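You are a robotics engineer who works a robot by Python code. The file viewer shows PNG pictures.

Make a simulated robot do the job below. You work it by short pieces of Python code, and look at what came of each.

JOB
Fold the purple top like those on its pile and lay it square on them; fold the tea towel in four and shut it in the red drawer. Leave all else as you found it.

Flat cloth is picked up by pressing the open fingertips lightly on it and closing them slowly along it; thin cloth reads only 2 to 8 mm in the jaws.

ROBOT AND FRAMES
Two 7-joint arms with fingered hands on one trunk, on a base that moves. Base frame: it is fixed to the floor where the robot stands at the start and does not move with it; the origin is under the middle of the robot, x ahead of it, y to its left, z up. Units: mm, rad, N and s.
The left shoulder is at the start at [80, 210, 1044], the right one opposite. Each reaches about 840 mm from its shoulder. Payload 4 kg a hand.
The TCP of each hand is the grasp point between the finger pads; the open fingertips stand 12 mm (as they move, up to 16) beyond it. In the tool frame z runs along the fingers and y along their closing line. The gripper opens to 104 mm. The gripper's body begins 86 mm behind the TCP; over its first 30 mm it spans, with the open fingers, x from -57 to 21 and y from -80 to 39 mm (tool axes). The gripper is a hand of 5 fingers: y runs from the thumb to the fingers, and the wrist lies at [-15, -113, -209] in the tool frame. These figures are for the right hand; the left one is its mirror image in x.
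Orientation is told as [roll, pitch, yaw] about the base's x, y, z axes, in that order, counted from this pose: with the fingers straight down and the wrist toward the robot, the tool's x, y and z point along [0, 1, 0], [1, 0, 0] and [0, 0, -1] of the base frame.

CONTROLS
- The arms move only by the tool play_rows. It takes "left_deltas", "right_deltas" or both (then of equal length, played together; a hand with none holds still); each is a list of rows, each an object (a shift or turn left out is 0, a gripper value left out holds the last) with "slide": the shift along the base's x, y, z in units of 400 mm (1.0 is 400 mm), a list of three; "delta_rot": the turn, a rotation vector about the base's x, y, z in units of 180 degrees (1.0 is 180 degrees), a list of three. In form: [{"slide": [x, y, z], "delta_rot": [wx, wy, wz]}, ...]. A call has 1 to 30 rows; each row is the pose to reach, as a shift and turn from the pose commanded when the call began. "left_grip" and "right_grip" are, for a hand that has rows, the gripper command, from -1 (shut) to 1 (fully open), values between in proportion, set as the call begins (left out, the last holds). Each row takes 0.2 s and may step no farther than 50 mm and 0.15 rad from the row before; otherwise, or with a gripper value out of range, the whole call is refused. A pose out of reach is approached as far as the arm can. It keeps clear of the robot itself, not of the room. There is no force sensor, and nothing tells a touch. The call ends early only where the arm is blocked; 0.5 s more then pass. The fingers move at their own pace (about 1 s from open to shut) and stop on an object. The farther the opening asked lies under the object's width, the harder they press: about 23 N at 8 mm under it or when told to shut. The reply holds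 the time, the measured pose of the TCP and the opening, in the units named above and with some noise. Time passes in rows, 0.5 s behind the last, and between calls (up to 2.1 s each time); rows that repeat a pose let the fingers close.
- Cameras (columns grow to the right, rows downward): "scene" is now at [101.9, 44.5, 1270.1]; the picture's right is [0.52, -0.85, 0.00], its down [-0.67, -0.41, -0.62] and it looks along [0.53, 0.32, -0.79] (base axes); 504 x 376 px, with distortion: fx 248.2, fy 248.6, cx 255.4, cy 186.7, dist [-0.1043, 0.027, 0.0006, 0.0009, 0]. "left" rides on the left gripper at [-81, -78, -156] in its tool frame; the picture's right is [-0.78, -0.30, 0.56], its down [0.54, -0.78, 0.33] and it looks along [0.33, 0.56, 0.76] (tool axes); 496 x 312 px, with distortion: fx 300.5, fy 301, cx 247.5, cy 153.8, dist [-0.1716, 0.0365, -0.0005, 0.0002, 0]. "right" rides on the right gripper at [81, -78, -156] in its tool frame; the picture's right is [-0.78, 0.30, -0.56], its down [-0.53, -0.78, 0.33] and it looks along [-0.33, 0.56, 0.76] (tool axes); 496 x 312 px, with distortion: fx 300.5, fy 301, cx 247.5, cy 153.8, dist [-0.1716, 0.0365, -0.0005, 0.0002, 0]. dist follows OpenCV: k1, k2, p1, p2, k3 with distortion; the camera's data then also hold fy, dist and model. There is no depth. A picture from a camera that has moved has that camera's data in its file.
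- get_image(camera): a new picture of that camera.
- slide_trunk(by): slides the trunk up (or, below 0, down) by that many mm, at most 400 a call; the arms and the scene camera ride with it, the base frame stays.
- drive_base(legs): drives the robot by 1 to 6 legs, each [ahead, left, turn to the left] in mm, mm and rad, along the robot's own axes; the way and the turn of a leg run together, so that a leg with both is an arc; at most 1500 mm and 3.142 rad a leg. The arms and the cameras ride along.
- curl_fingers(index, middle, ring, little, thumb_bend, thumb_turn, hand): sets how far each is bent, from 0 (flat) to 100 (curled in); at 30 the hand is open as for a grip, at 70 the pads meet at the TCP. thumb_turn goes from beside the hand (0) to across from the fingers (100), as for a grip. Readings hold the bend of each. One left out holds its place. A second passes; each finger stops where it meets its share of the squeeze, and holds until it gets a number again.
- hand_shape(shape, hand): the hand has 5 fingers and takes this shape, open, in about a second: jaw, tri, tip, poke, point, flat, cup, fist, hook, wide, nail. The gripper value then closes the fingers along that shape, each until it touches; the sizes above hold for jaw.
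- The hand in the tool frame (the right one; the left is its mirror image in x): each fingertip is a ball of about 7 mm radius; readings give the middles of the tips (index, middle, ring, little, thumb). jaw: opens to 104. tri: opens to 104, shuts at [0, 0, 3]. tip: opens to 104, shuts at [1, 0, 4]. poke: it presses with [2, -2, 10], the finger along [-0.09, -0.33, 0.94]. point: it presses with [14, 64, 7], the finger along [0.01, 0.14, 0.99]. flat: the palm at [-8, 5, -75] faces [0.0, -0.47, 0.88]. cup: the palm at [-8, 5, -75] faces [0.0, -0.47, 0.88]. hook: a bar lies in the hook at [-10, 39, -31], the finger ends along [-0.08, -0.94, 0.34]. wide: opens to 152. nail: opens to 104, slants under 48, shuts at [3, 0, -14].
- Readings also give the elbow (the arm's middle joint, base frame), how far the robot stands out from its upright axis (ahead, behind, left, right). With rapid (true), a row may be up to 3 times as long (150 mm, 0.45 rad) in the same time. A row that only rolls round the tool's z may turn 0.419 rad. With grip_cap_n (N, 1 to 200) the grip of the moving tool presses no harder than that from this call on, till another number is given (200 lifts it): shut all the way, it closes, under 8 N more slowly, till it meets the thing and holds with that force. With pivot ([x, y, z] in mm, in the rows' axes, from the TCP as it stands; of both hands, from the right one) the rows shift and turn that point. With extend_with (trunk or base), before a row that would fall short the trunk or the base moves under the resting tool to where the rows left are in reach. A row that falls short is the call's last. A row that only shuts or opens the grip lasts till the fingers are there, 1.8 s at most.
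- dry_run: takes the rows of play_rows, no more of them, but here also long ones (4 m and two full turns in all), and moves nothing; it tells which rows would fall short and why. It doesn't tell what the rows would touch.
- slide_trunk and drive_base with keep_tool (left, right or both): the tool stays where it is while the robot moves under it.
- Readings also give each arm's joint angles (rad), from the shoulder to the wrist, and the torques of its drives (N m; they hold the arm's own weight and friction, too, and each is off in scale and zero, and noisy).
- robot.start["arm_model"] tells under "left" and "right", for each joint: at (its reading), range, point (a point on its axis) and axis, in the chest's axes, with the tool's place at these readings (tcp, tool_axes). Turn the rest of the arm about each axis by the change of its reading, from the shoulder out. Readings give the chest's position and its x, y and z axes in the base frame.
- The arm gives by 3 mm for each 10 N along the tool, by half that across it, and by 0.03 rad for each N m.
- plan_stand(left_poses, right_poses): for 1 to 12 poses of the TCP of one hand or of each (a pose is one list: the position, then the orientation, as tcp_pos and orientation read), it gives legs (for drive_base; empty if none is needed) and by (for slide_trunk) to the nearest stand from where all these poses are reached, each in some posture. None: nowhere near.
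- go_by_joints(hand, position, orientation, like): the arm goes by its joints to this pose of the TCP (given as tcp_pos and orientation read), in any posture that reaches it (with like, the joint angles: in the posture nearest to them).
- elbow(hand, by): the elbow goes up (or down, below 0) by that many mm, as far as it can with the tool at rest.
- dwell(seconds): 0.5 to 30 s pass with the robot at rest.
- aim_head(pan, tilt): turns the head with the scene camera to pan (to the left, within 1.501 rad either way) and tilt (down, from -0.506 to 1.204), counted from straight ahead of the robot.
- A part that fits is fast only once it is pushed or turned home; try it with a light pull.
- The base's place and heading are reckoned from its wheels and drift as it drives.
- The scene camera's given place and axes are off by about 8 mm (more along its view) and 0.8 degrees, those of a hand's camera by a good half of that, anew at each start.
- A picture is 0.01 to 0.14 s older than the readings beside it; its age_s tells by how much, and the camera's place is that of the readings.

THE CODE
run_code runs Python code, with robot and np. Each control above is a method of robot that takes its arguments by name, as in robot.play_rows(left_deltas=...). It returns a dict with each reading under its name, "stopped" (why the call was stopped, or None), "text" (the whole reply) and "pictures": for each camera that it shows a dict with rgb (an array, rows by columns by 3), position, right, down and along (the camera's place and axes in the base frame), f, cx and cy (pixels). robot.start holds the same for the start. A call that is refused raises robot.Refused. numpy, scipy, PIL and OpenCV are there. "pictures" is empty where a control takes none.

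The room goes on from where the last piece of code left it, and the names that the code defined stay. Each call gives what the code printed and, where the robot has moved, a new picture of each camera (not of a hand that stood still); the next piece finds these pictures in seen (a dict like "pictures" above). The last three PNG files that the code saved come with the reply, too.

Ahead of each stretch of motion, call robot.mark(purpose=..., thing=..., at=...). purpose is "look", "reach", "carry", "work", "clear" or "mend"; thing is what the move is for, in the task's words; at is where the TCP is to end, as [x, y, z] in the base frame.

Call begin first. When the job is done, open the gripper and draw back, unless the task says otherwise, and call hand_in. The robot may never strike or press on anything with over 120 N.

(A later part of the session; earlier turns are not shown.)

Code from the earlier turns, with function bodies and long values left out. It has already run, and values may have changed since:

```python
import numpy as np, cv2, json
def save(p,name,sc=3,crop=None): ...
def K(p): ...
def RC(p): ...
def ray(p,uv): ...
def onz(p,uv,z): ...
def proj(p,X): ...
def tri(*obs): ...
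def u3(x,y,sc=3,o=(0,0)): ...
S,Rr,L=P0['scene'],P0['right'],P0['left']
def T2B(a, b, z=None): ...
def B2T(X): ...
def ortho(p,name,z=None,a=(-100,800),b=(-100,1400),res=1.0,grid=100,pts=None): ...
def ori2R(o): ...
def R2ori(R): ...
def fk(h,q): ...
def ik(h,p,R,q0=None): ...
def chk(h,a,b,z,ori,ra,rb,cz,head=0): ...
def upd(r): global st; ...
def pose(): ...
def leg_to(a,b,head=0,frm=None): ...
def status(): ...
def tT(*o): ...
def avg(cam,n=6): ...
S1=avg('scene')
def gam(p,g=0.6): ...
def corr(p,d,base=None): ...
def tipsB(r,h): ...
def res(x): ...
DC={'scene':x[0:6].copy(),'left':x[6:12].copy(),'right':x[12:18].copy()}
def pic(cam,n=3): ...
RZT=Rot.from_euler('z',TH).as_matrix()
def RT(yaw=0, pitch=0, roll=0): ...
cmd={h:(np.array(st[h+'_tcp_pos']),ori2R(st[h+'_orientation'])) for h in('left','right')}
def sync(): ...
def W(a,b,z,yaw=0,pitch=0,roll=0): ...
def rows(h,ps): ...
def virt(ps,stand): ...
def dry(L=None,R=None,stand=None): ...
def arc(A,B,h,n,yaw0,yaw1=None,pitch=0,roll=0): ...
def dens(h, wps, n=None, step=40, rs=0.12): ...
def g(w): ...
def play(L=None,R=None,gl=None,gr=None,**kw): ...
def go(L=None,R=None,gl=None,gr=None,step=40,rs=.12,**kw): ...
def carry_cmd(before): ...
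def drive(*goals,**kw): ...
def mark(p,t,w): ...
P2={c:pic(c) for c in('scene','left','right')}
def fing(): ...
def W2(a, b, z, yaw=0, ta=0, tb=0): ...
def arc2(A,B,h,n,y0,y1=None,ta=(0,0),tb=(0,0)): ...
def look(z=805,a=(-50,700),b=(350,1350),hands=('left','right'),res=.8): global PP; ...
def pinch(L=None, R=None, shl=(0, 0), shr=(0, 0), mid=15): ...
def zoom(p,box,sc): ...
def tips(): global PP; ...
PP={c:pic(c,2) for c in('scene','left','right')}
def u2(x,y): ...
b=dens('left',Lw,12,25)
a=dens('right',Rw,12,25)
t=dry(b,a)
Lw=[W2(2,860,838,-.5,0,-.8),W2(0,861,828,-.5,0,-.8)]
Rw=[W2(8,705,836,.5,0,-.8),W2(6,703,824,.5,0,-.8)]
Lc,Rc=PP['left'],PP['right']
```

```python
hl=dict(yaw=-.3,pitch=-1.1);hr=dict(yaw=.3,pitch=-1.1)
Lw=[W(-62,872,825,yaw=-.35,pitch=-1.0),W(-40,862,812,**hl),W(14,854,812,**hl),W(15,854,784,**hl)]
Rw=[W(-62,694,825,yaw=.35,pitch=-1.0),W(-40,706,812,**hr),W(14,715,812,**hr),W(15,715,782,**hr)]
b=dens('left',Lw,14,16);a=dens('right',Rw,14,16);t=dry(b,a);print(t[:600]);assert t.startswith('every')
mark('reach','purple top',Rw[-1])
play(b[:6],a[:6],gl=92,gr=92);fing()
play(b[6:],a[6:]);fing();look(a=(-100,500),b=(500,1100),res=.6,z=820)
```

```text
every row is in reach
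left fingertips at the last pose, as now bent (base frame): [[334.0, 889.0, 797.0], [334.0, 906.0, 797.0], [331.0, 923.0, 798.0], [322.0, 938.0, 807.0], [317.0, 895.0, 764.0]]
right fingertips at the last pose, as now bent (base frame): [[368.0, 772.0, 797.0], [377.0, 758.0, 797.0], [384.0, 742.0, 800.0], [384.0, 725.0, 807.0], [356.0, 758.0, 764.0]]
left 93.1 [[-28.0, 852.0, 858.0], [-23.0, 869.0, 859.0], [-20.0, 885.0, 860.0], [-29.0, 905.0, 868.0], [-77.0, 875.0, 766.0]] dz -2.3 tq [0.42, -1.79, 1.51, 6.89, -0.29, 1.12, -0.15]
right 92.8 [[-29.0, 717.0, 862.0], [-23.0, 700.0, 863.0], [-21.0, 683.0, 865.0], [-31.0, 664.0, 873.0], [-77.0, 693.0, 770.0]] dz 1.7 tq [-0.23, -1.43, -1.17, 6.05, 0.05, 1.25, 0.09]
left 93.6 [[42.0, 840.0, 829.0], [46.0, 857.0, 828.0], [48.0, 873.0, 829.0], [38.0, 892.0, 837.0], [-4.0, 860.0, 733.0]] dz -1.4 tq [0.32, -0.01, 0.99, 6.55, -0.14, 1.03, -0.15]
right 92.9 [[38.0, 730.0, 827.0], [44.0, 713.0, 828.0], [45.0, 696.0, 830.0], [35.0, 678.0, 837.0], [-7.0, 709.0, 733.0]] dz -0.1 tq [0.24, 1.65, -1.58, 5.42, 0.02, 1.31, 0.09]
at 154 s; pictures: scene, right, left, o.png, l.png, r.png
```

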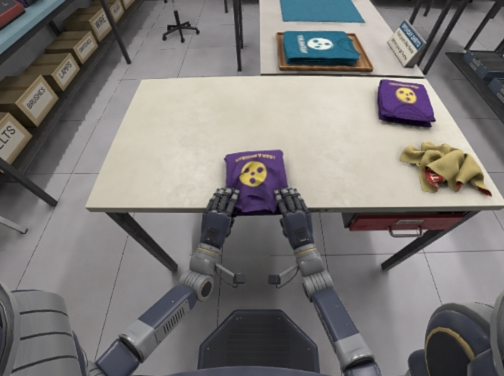

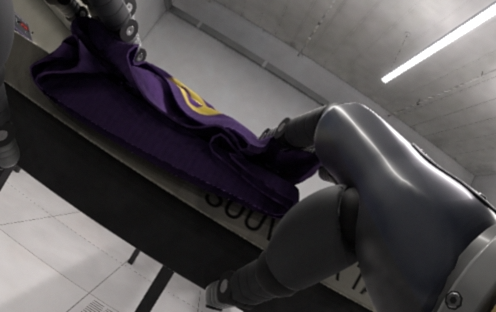

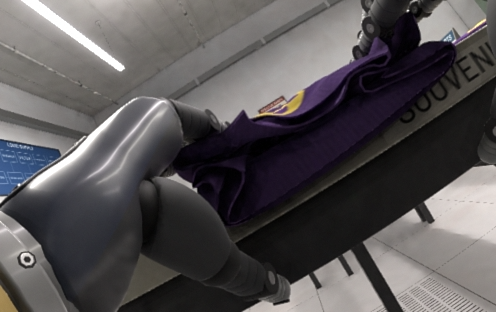

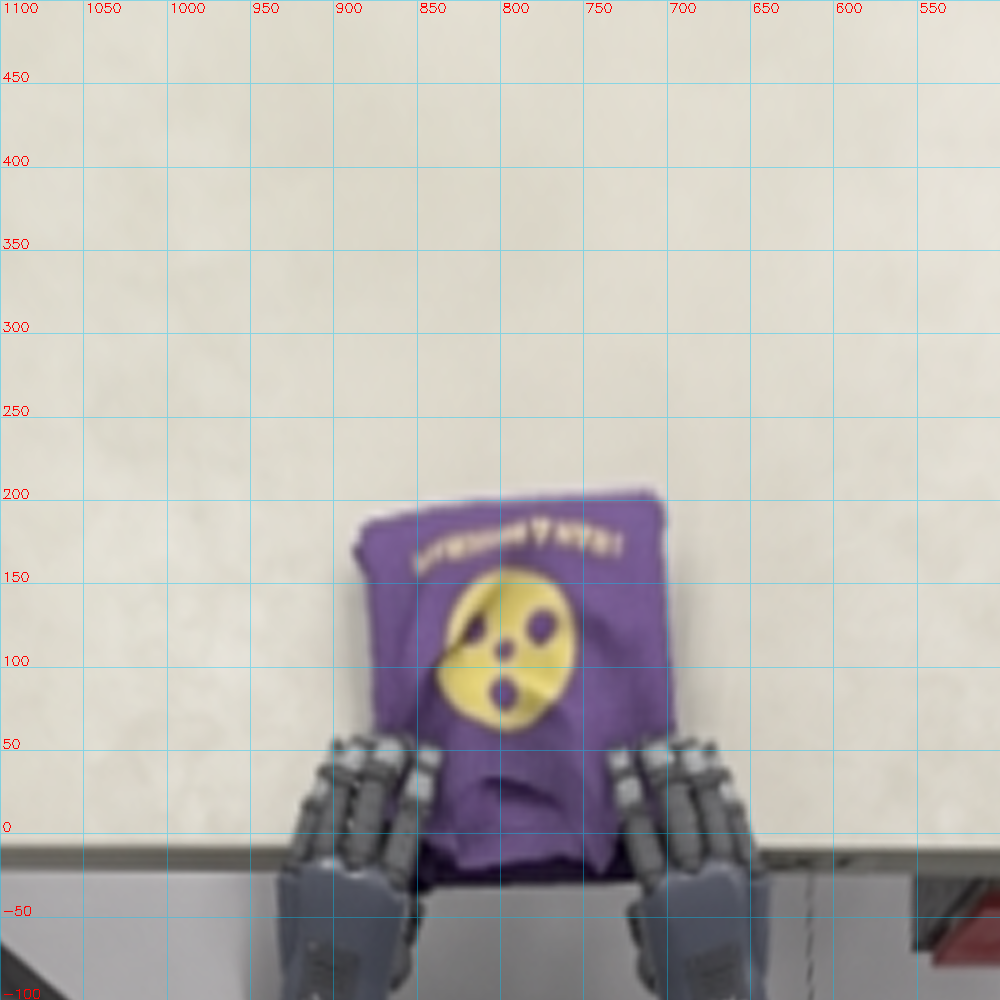

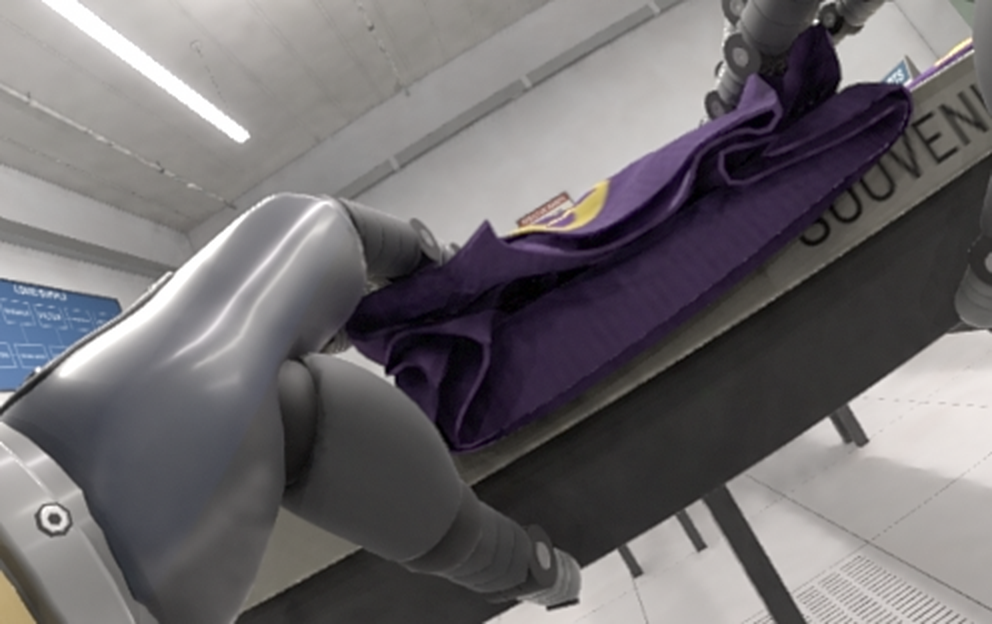

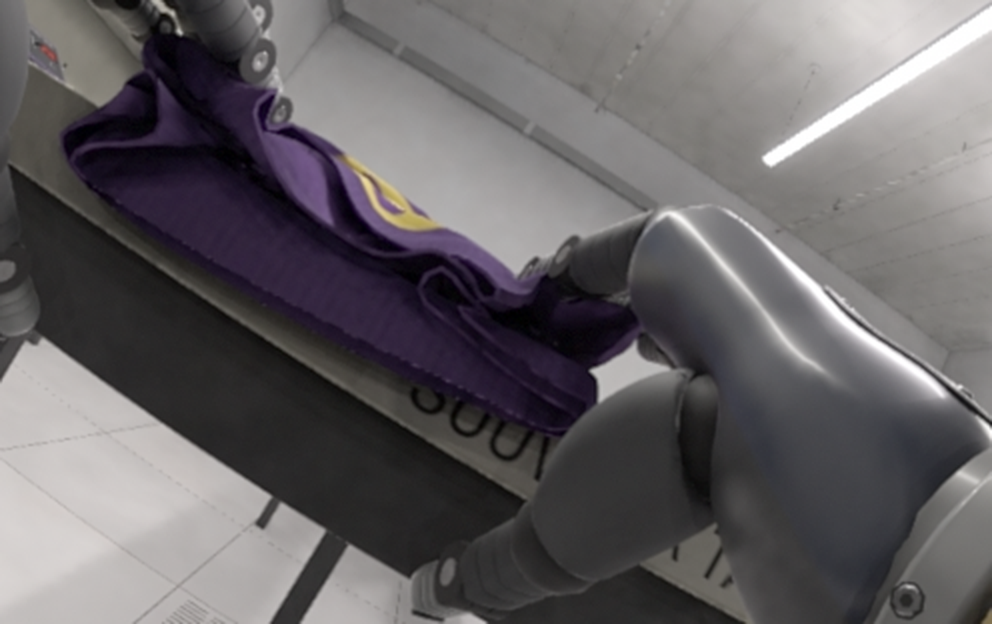

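```python
mark('work','purple top',W(-20,715,775))
play([W(15,854,778,**hl)],[W(15,715,774,**hr)]);fing()
play([W(15-35*t,854,778,**hl) for t in(.15,.4,.65,.87,1)],[W(15-35*t,715,774,**hr) for t in(.15,.4,.65,.87,1)]);fing()
look(a=(-100,500),b=(500,1100),res=.6,z=820)
```

```text
left 93.5 [[41.0, 840.0, 824.0], [46.0, 857.0, 823.0], [47.0, 874.0, 823.0], [38.0, 893.0, 831.0], [-5.0, 860.0, 727.0]] dz -1.6 tq [-0.01, -0.31, 0.95, 5.6, -0.25, 1.02, -0.07]
right 92.9 [[41.0, 729.0, 822.0], [45.0, 713.0, 822.0], [47.0, 695.0, 824.0], [36.0, 677.0, 831.0], [-5.0, 708.0, 726.0]] dz 1.4 tq [0.02, 0.9, -1.57, 5.21, -0.07, 1.03, 0.14]
left 92.9 [[6.0, 841.0, 822.0], [11.0, 856.0, 823.0], [12.0, 874.0, 823.0], [3.0, 893.0, 830.0], [-40.0, 860.0, 726.0]] dz -1.8 tq [-0.33, -0.28, 1.26, 5.49, -0.32, 0.83, -0.08]
right 92.3 [[2.0, 730.0, 820.0], [8.0, 714.0, 821.0], [10.0, 697.0, 824.0], [-1.0, 678.0, 830.0], [-42.0, 709.0, 726.0]] dz 1.4 tq [-0.12, -0.25, -1.28, 5.05, -0.07, 1.23, 0.14]
at 157 s; pictures: scene, right, left, o.png, l.png, r.png
```

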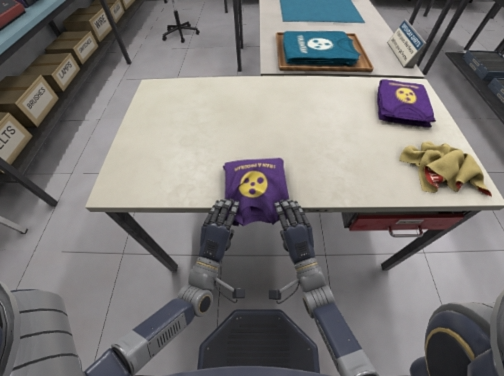

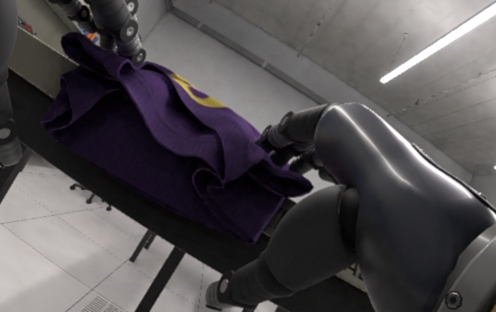

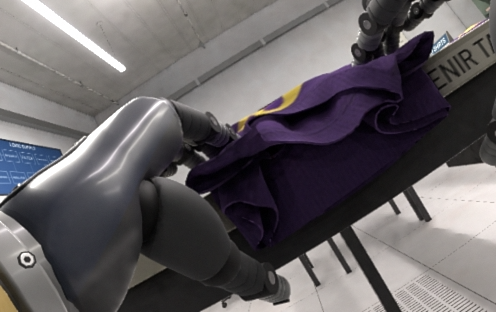

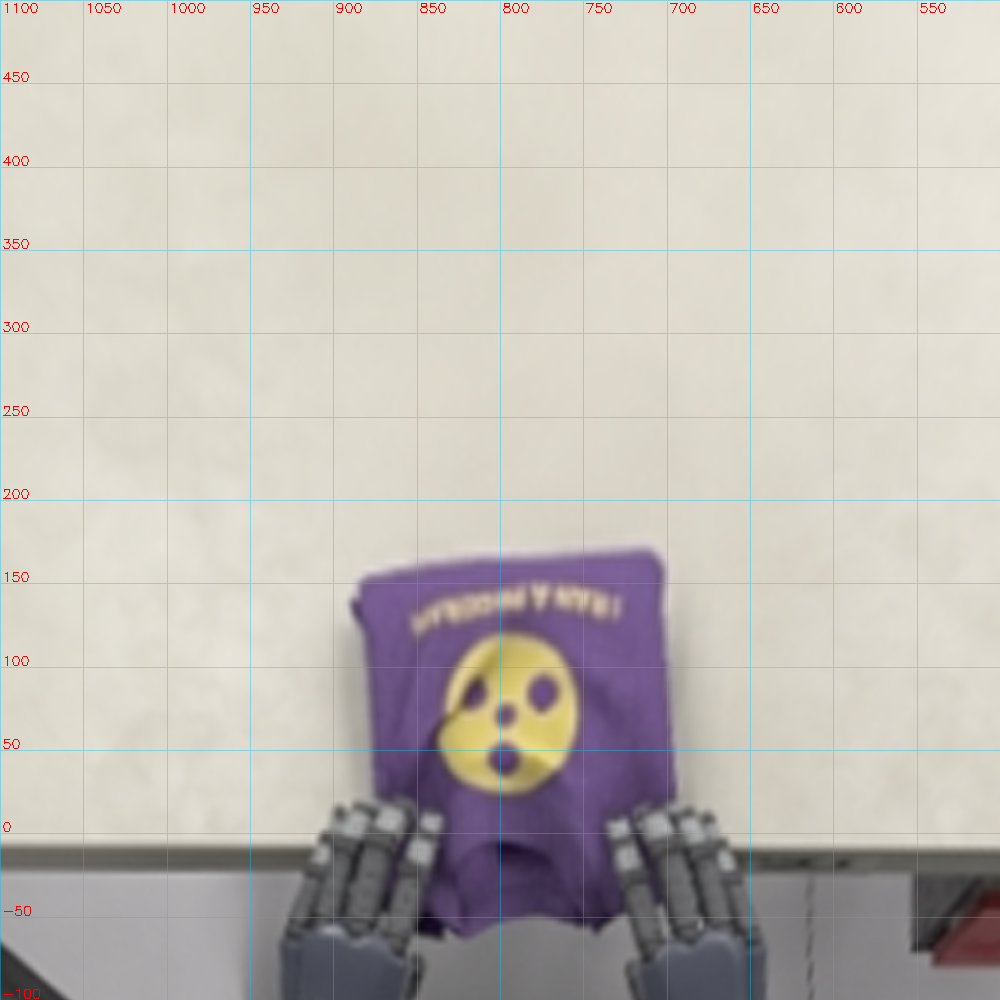

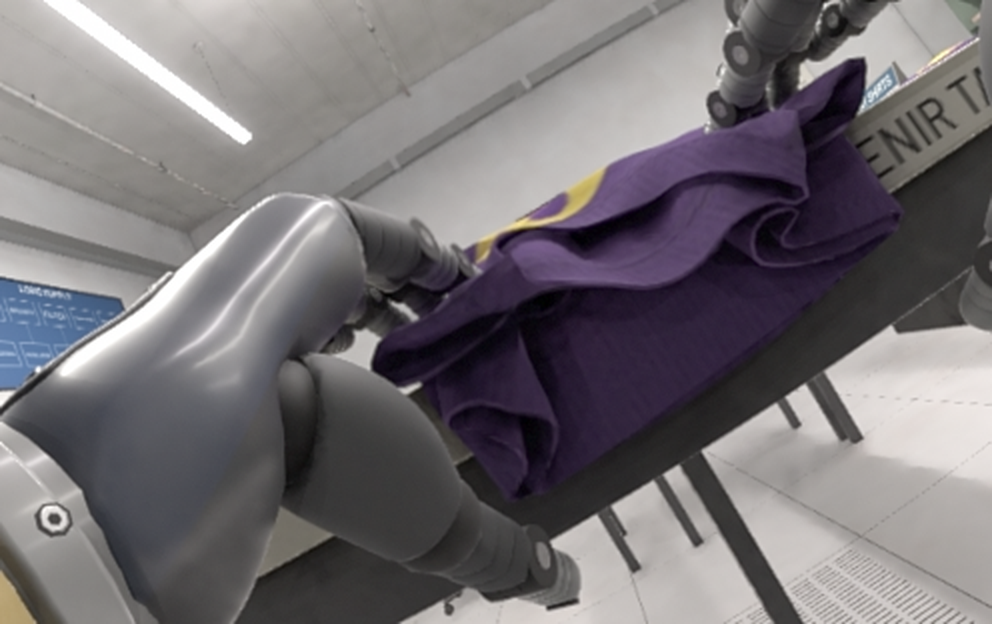

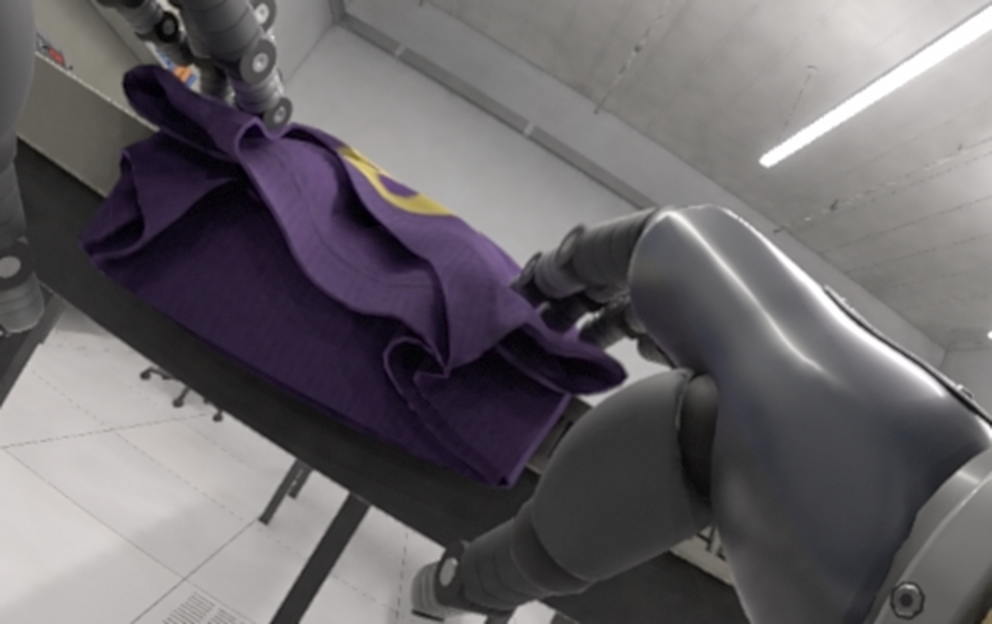

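```python
Lc,Rc=PP['left'],PP['right']
for n,l,r in [('hemR',(902,212),(502,485)),('hemL',(515,497),(80,243)),('shR',(863,60),(627,376)),('neckR',(805,198),(445,372)),('flapR',(785,248),(418,378))]:
    print(n,tT((Lc,u2(*l)),(Rc,u2(*r))))
# table edge lines: intersect rays with the plane a=const
def ona(p,uv,a):
    o,d=ray(p,uv);oT=B2T(o);dT=RZT.T@d;return oT+dT*(a-oT[0])/dT[0]
for p,uv in [(Lc,(935,75)),(Lc,(935,165)),(Lc,(400,495)),(Rc,(60,75)),(Rc,(50,160)),(Rc,(700,565))]: print([ona(p,u2(*uv),a).round() for a in(0,8)])
```

```text
hemR (array([-19.5, 704.3, 760.1]), array([1.3, 1.3]))
hemL (array([-27.4, 860.3, 751.7]), array([0., 0.]))
shR (array([-28. , 688.9, 809.6]), array([0.7, 0.7]))
neckR (array([-35.4, 739.1, 781. ]), array([1.2, 1.2]))
flapR (array([-16.8, 745.2, 773.2]), array([0.7, 0.7]))
[array([  0., 645., 796.]), array([  8., 638., 797.])]
[array([  0., 669., 767.]), array([  8., 663., 767.])]
[array([  0., 900., 769.]), array([  8., 903., 768.])]
[array([  0., 929., 796.]), array([  8., 936., 797.])]
[array([  0., 909., 767.]), array([  8., 915., 767.])]
[array([  0., 619., 768.]), array([  8., 615., 768.])]
at 157 s; pictures: none, as the robot has not moved
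```

```python
hl=dict(yaw=-.33,pitch=-1.45);hr=dict(yaw=.33,pitch=-1.45)
Lw=[W(-6,848,776,**hl)];Rw=[W(-6,721,774,**hr)]
b=dens('left',Lw,5);a=dens('right',Rw,5);t=dry(b,a);print(t[:600]);assert t.startswith('every')
mark('reach','purple top',W(-11,721,803))
play(b,a);fing()
play([W(-8,848,783,**hl),W(-9,848,790,**hl)],[W(-8,721,781,**hr),W(-9,721,788,**hr)],gl=62,gr=62)
play([W(-10,848,796,**hl),W(-11,848,802,**hl)],[W(-10,721,794,**hr),W(-11,721,800,**hr)],gl=36,gr=36);fing()
play([W(-12,848,806,**hl)]*3,[W(-12,721,804,**hr)]*3,gl=0,gr=0);fing()
look(a=(-100,500),b=(500,1100),res=.6,z=820)
```

```text
every row is in reach
left fingertips at the last pose, as now bent (base frame): [[315.0, 877.0, 826.0], [315.0, 894.0, 828.0], [312.0, 911.0, 827.0], [295.0, 927.0, 829.0], [301.0, 884.0, 720.0]]
right fingertips at the last pose, as now bent (base frame): [[344.0, 772.0, 827.0], [354.0, 758.0, 827.0], [361.0, 742.0, 828.0], [356.0, 720.0, 829.0], [337.0, 759.0, 721.0]]
left 92.9 [[1.0, 839.0, 826.0], [6.0, 856.0, 827.0], [9.0, 873.0, 826.0], [-2.0, 892.0, 828.0], [-10.0, 850.0, 720.0]] dz -2.2 tq [-0.03, 1.98, 0.55, 5.56, 0.0, 0.97, -0.15]
right 92.6 [[1.0, 730.0, 827.0], [6.0, 714.0, 827.0], [7.0, 697.0, 828.0], [-4.0, 678.0, 829.0], [-11.0, 721.0, 721.0]] dz 0.7 tq [-0.54, 1.89, -1.16, 4.58, 0.01, 1.07, 0.12]
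left 24.0 [[-7.0, 842.0, 817.0], [-1.0, 857.0, 818.0], [0.0, 875.0, 816.0], [-6.0, 892.0, 819.0], [-12.0, 848.0, 790.0]] dz -2.3 tq [0.35, 0.01, 1.06, 4.74, 0.03, 0.6, -0.12]
right 22.1 [[-9.0, 729.0, 816.0], [-3.0, 712.0, 816.0], [-1.0, 695.0, 816.0], [-7.0, 677.0, 820.0], [-13.0, 722.0, 791.0]] dz 0.0 tq [-0.16, 1.4, -1.19, 4.75, -0.06, 1.08, 0.13]
left 13.8 [[-8.0, 841.0, 820.0], [-2.0, 859.0, 818.0], [-1.0, 876.0, 814.0], [-7.0, 894.0, 816.0], [-12.0, 849.0, 797.0]] dz -1.7 tq [-0.05, -0.05, 0.72, 4.32, -0.1, 0.42, -0.13]
right 11.1 [[-11.0, 728.0, 818.0], [-5.0, 712.0, 816.0], [-2.0, 695.0, 813.0], [-9.0, 675.0, 815.0], [-15.0, 721.0, 801.0]] dz 0.5 tq [-0.08, 1.46, -1.15, 4.32, -0.1, 0.98, 0.15]
at 164 s; pictures: scene, right, left, o.png, l.png, r.png
```

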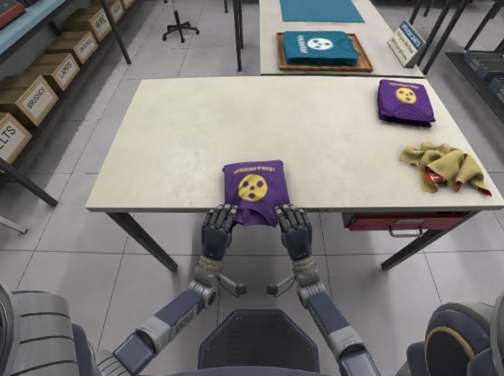

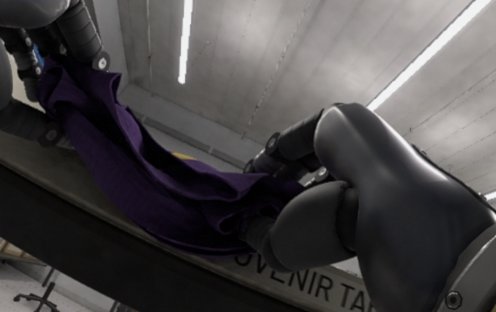

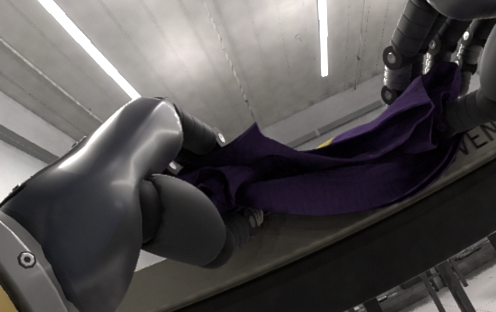

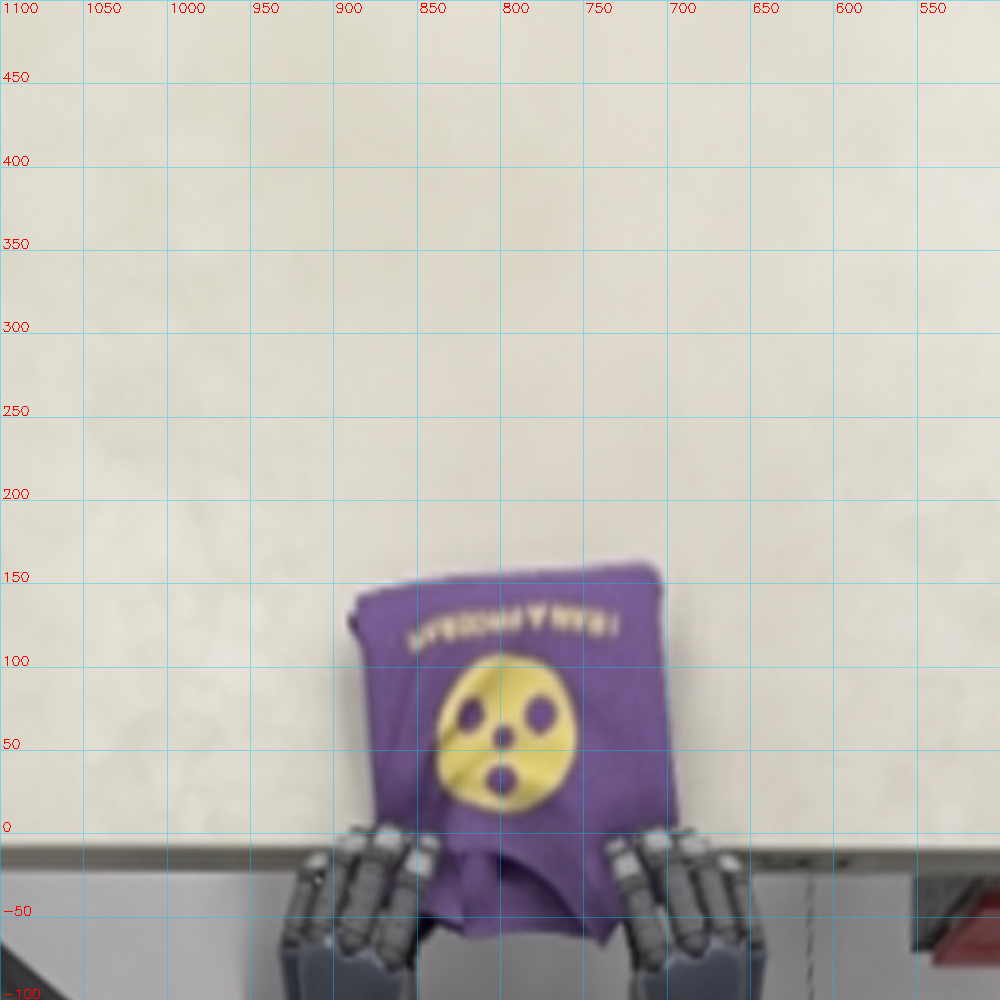

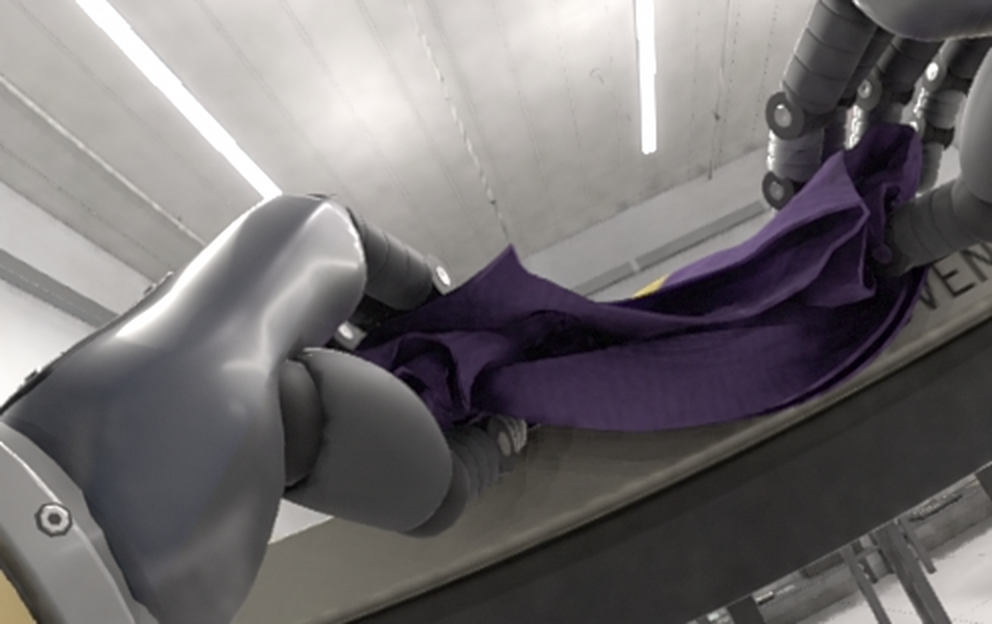

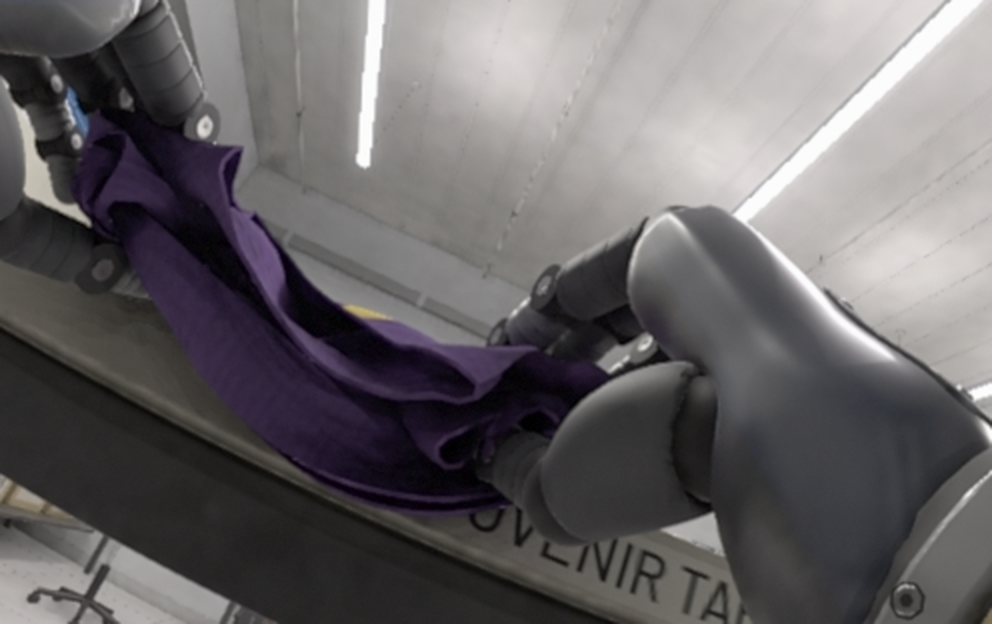

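```python
Lw=[W(-16,849,835,yaw=-.33,pitch=-1.4),W(5,850,900,yaw=-.36,pitch=-1.3),W(45,850,980,yaw=-.38,pitch=-1.2),W(70,850,1075,yaw=-.4,pitch=-1.15)]
Rw=[W(-16,720,833,yaw=.33,pitch=-1.4),W(5,719,900,yaw=.36,pitch=-1.3),W(45,719,980,yaw=.38,pitch=-1.2),W(70,719,1075,yaw=.4,pitch=-1.15)]
b=dens('left',Lw,14,22);a=dens('right',Rw,14,22);t=dry(b,a);print(t[:600]);assert t.startswith('every')
mark('carry','purple top',Rw[-1])
play(b,a);fing()
PP={c:pic(c,1) for c in('scene','left','right')}
for h in('left','right'): save(gam(PP[h],.6),h[0]+'.png',2)
save(gam(PP['scene'],.7),'a.png',4,(150,50,370,250))
```

```text
every row is in reach
left fingertips at the last pose, as now bent (base frame): [[386.0, 901.0, 1086.0], [387.0, 917.0, 1085.0], [383.0, 935.0, 1082.0], [374.0, 951.0, 1087.0], [374.0, 906.0, 1068.0]]
right fingertips at the last pose, as now bent (base frame): [[415.0, 791.0, 1086.0], [427.0, 778.0, 1086.0], [434.0, 762.0, 1084.0], [435.0, 743.0, 1090.0], [411.0, 780.0, 1071.0]]
left 9.0 [[79.0, 842.0, 1086.0], [83.0, 858.0, 1083.0], [84.0, 875.0, 1079.0], [80.0, 892.0, 1086.0], [69.0, 849.0, 1068.0]] dz -0.5 tq [0.52, 0.88, 0.73, 6.37, 0.22, 1.48, -0.05]
right 3.7 [[73.0, 727.0, 1086.0], [80.0, 712.0, 1083.0], [81.0, 694.0, 1078.0], [76.0, 675.0, 1084.0], [67.0, 719.0, 1069.0]] dz -0.2 tq [0.33, -3.37, 1.16, 4.9, -0.62, 0.69, 0.2]
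at 168 s; pictures: scene, right, left, l.png, r.png, a.png
```

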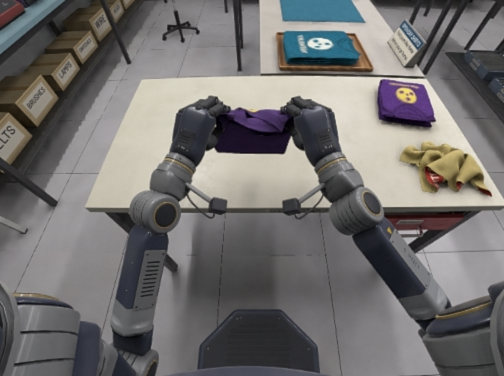

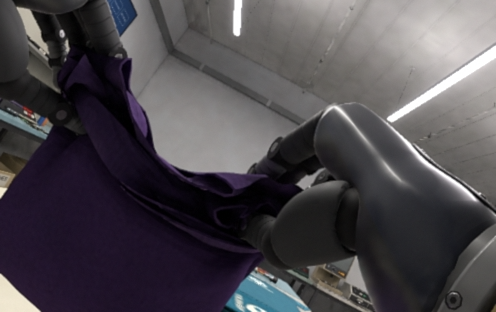

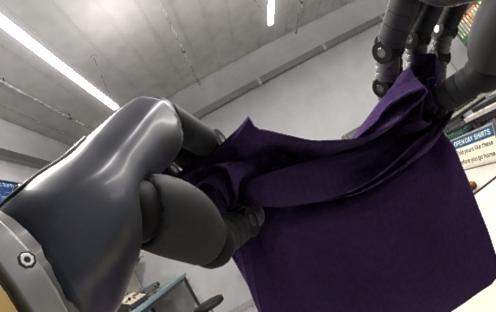

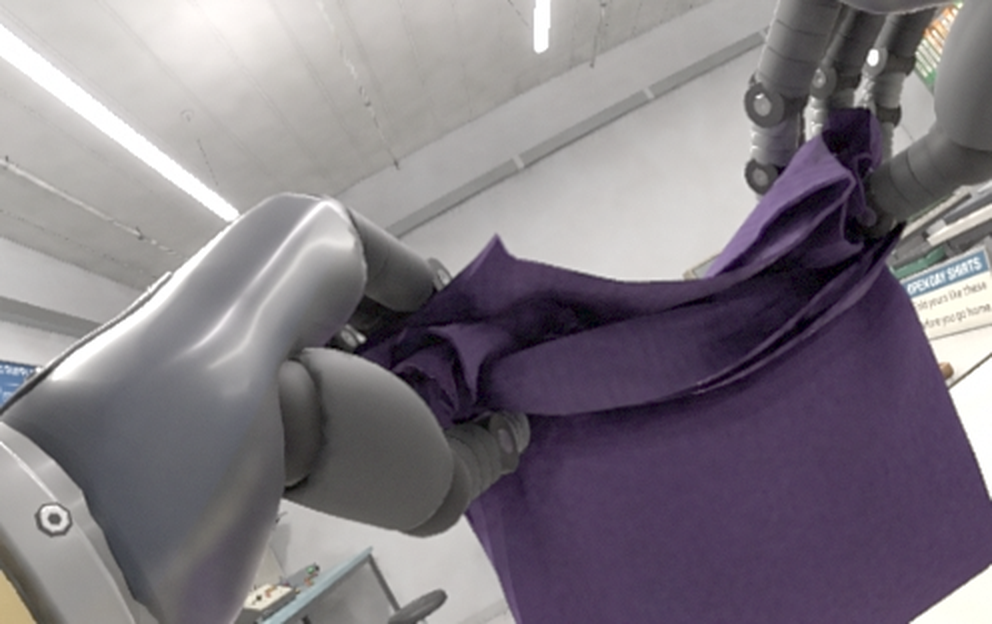

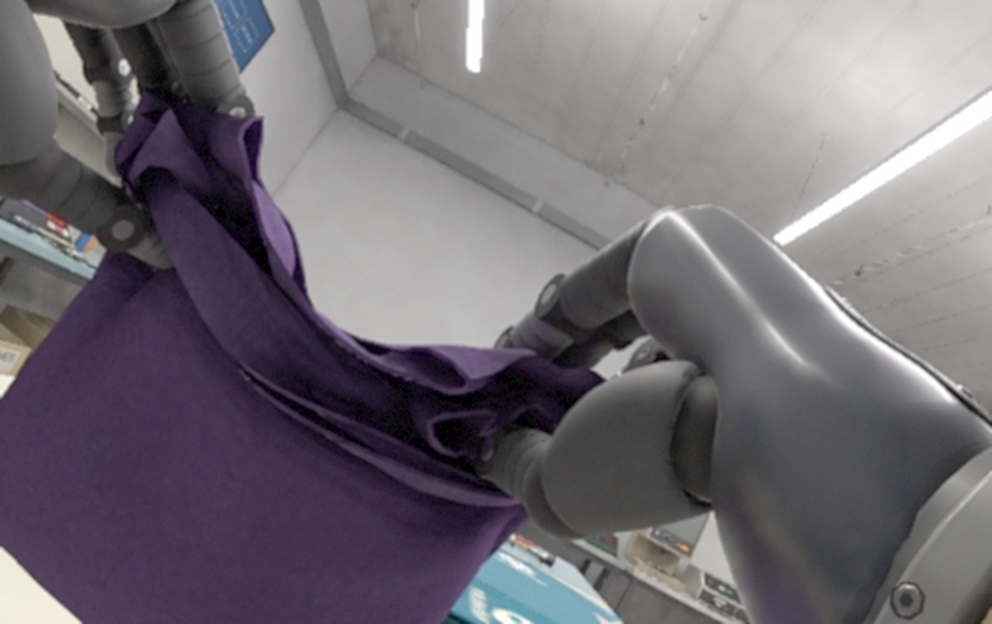

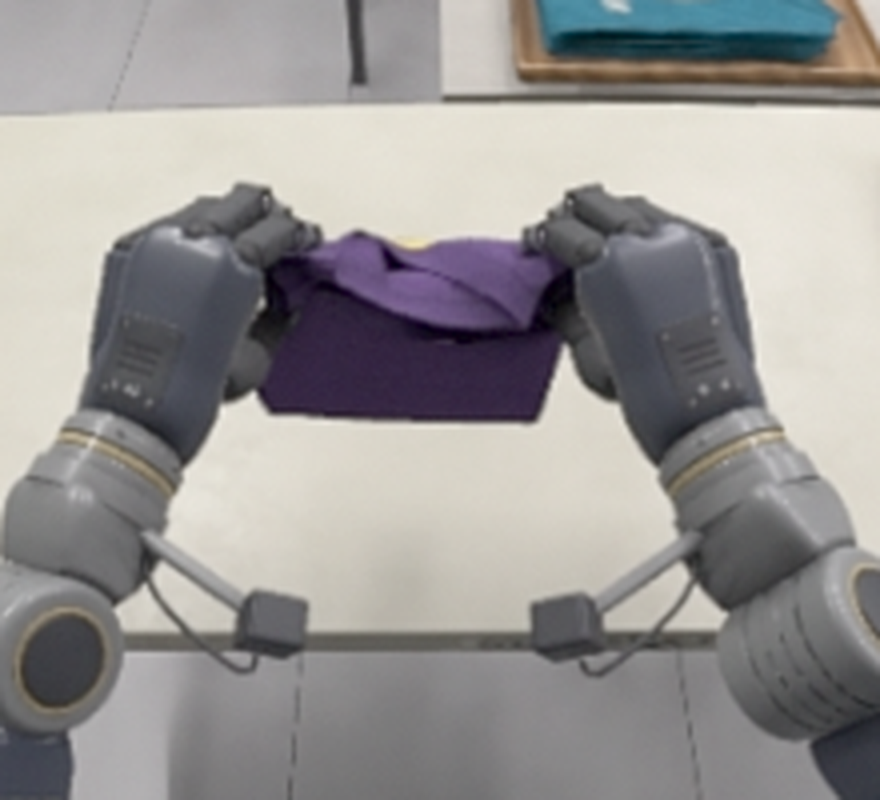

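```python
mark('carry','purple top',W(390,215,860))
drive((-325,345,-.19));status()
PP={c:pic(c,2) for c in('scene','left','right')}
save(gam(PP['scene'],.7),'a.png',3)
ortho(gam(PP['scene'],.7),'o.png',z=800,a=(-50,750),b=(-100,600),grid=50,res=.7);
```

```text
t 170.9 robot [-328.346  350.632   -0.184] chest z 1192.7 out [540.0, 270.0, 290.0, 426.0]
left [ 193.4  321.4 1073.5] [-0.009 -1.149 -0.576] w 5.7 elb [-229.  576.  892.] q [-1.39 -0.08  1.18  2.1   0.58 -0.31 -0.45]
right [ 167.4  191.6 1073.4] [ 0.003 -1.154  0.208] w 3.6 elb [-296.  -15.  930.] q [-1.83 -0.49  1.35  2.1  -0.66 -0.33  1.09]
at 171 s; pictures: scene, right, left, a.png, o.png
```

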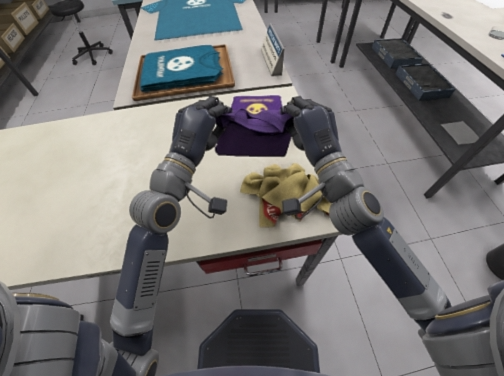

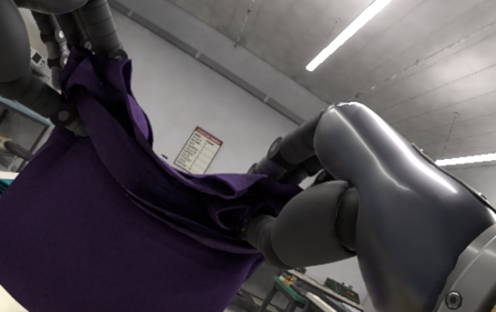

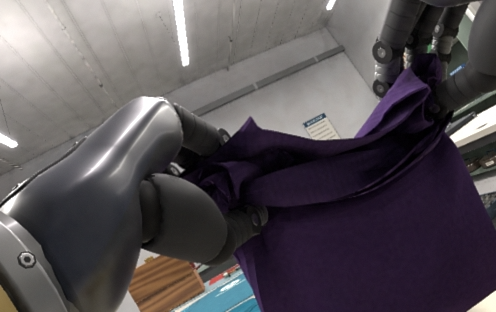

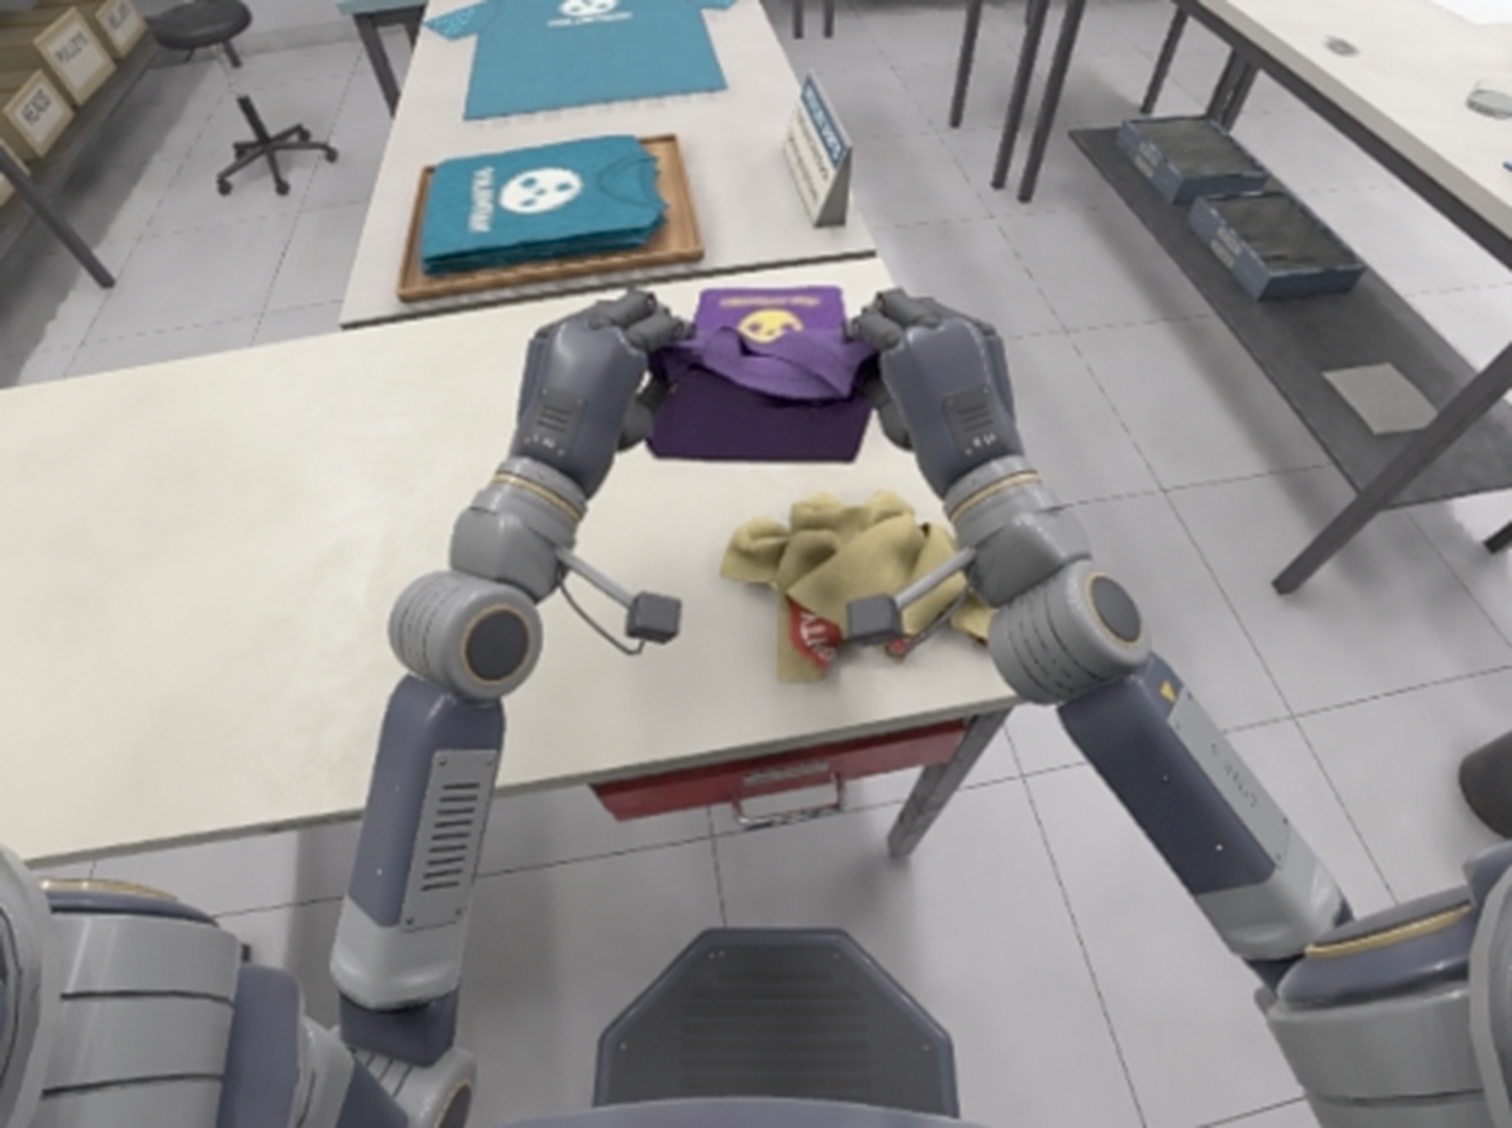

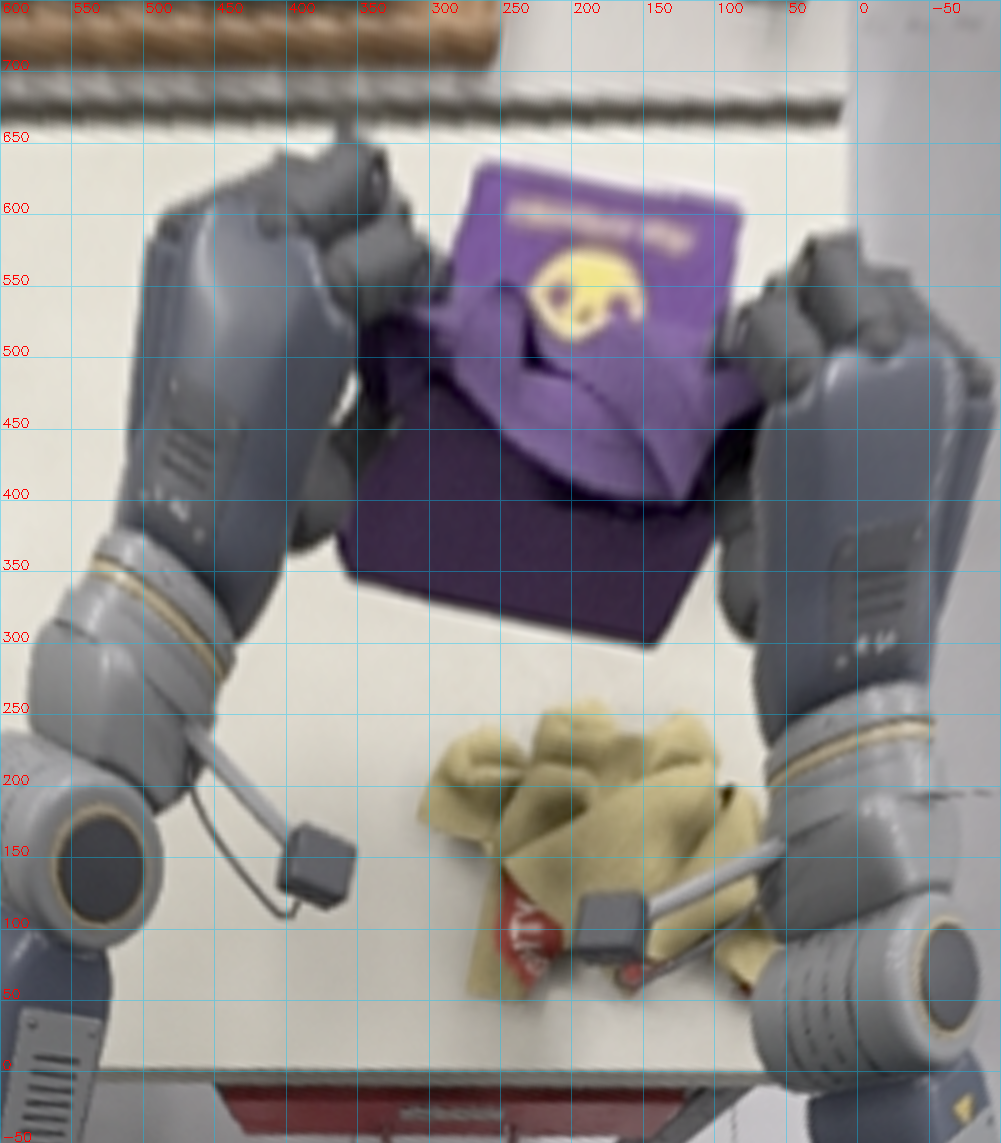

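```python
Sc=PP['scene'];S1c=corr(S1,DC['scene']);S2c=P2['scene']
print('FL',tT((Sc,u3(701,289)),(S1c,u3(1254,456)),(corr(S,DC['scene']),u3(849,153))))
print('FR',tT((Sc,u3(843,288)),(S1c,u3(1407,530)),(corr(S,DC['scene']),u3(978,179))))
print('NL',tT((S1c,u3(1160,572)),(corr(S,DC['scene']),u3(779,233))),B2T(onz(S1c,u3(1160,572),822)).round())
print('NR',tT((S1c,u3(1356,664)),(corr(S,DC['scene']),u3(938,271))),B2T(onz(S1c,u3(1356,664),822)).round())
print('NR low',B2T(onz(S1c,u3(1339,680),800)).round())
print('bottom R',tT((Sc,u3(853,460)),(PP['left'],(497,287))))
for z in(895,910): print(z,B2T(onz(Sc,u3(655,457),z)).round(),B2T(onz(Sc,u3(853,460),z)).round())
ortho(gam(S1c,.7),'o.png',z=832,a=(300,650),b=(30,380),grid=25,res=.35);
```

```text
FL (array([567.7, 265.7, 849.9]), array([5. , 3.1, 3.9]))
FR (array([543.6,  92.3, 846. ]), array([3.3, 0.6, 3.8]))
NL (array([363.2, 312.3, 829.4]), array([8.5, 8.5])) [361. 317. 822.]
NR (array([353. , 116.2, 820.9]), array([0.7, 0.7])) [351. 117. 822.]
NR low [343. 120. 800.]
bottom R (array([204.2, 176.2, 913.9]), array([0.8, 0.8]))
895 [259. 352. 895.] [219. 170. 895.]
910 [246. 351. 910.] [207. 175. 910.]
at 171 s; pictures: o.png
```

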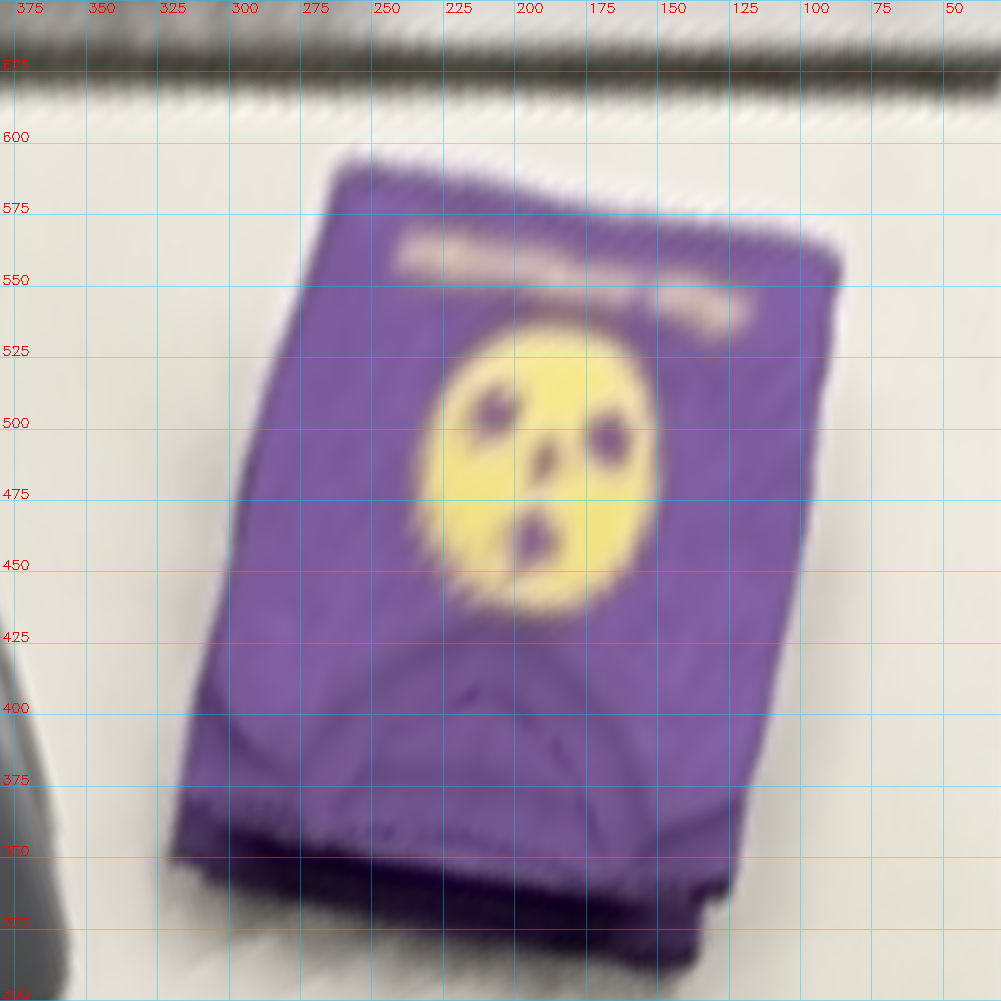

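```python
PC=np.array([460.,198.]);PH=-.17
def both(u,v,z,pitch,psi=-.24,half=65.5,toe=.38):
    c=PC+u*np.array([np.cos(PH),np.sin(PH)])+v*np.array([-np.sin(PH),np.cos(PH)]);n=np.array([-np.sin(psi),np.cos(psi)])
    l=c+half*n;r=c-half*n
    return W(l[0],l[1],z,yaw=psi-toe,pitch=pitch),W(r[0],r[1],z,yaw=psi+toe,pitch=pitch)
def two(*ks): 
    o=[both(*k) for k in ks]; return [q[0] for q in o],[q[1] for q in o]
Lw,Rw=two((-100,3,1075,-1.15),(30,-2,1060,-1.15),(58,-3,1022,-1.15))
Lx,Rx=two((20,-2,975,-1.05),(-25,0,920,-.95),(-55,1,875,-.85),(-61,1,853,-.8))
b=dens('left',Lw,14,28);a=dens('right',Rw,14,28);t=dry(b+Lx,a+Rx);print(t[:600]);assert t.startswith('every')
play(b,a);fing();status()
PP={c:pic(c,1) for c in('scene','left','right')}
save(gam(PP['scene'],.6),'a.png',6,(170,20,350,190))
for h in('left','right'): save(gam(PP[h],.6),h[0]+'.png',2)
```

```text
left hand would fall short: row 14 (row 14: joint 4 at its end (1 is at the shoulder); short by 5.0 mm and 0.0 rad; another posture of the arm reaches the last pose; with extend_with the robot looks for a place from which the rows are in reach)
left fingertips at the last pose, as now bent (base frame): [[881.0, 440.0, 860.0], [885.0, 460.0, 859.0], [883.0, 479.0, 857.0], [881.0, 495.0, 866.0], [866.0, 451.0, 848.0]]
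right fingertips at the last pose, as now bent (base frame): [[887.0, 331.0, 860.0], [893.0, 316.0, 857.0], [893.0, 299.0, 856.0], [891.0, 281.0, 866.0], [875.0, 321.0, 849.0]]
Traceback (most recent call last):
  File "code59", line 11, in <module>
    b=dens('left',Lw,14,28);a=dens('right',Rw,14,28);t=dry(b+Lx,a+Rx);print(t[:600]);assert t.startswith('every')
                                                                                            ~~~~~~~~~~~~^^^^^^^^^
AssertionError
at 171 s; pictures: scene
```

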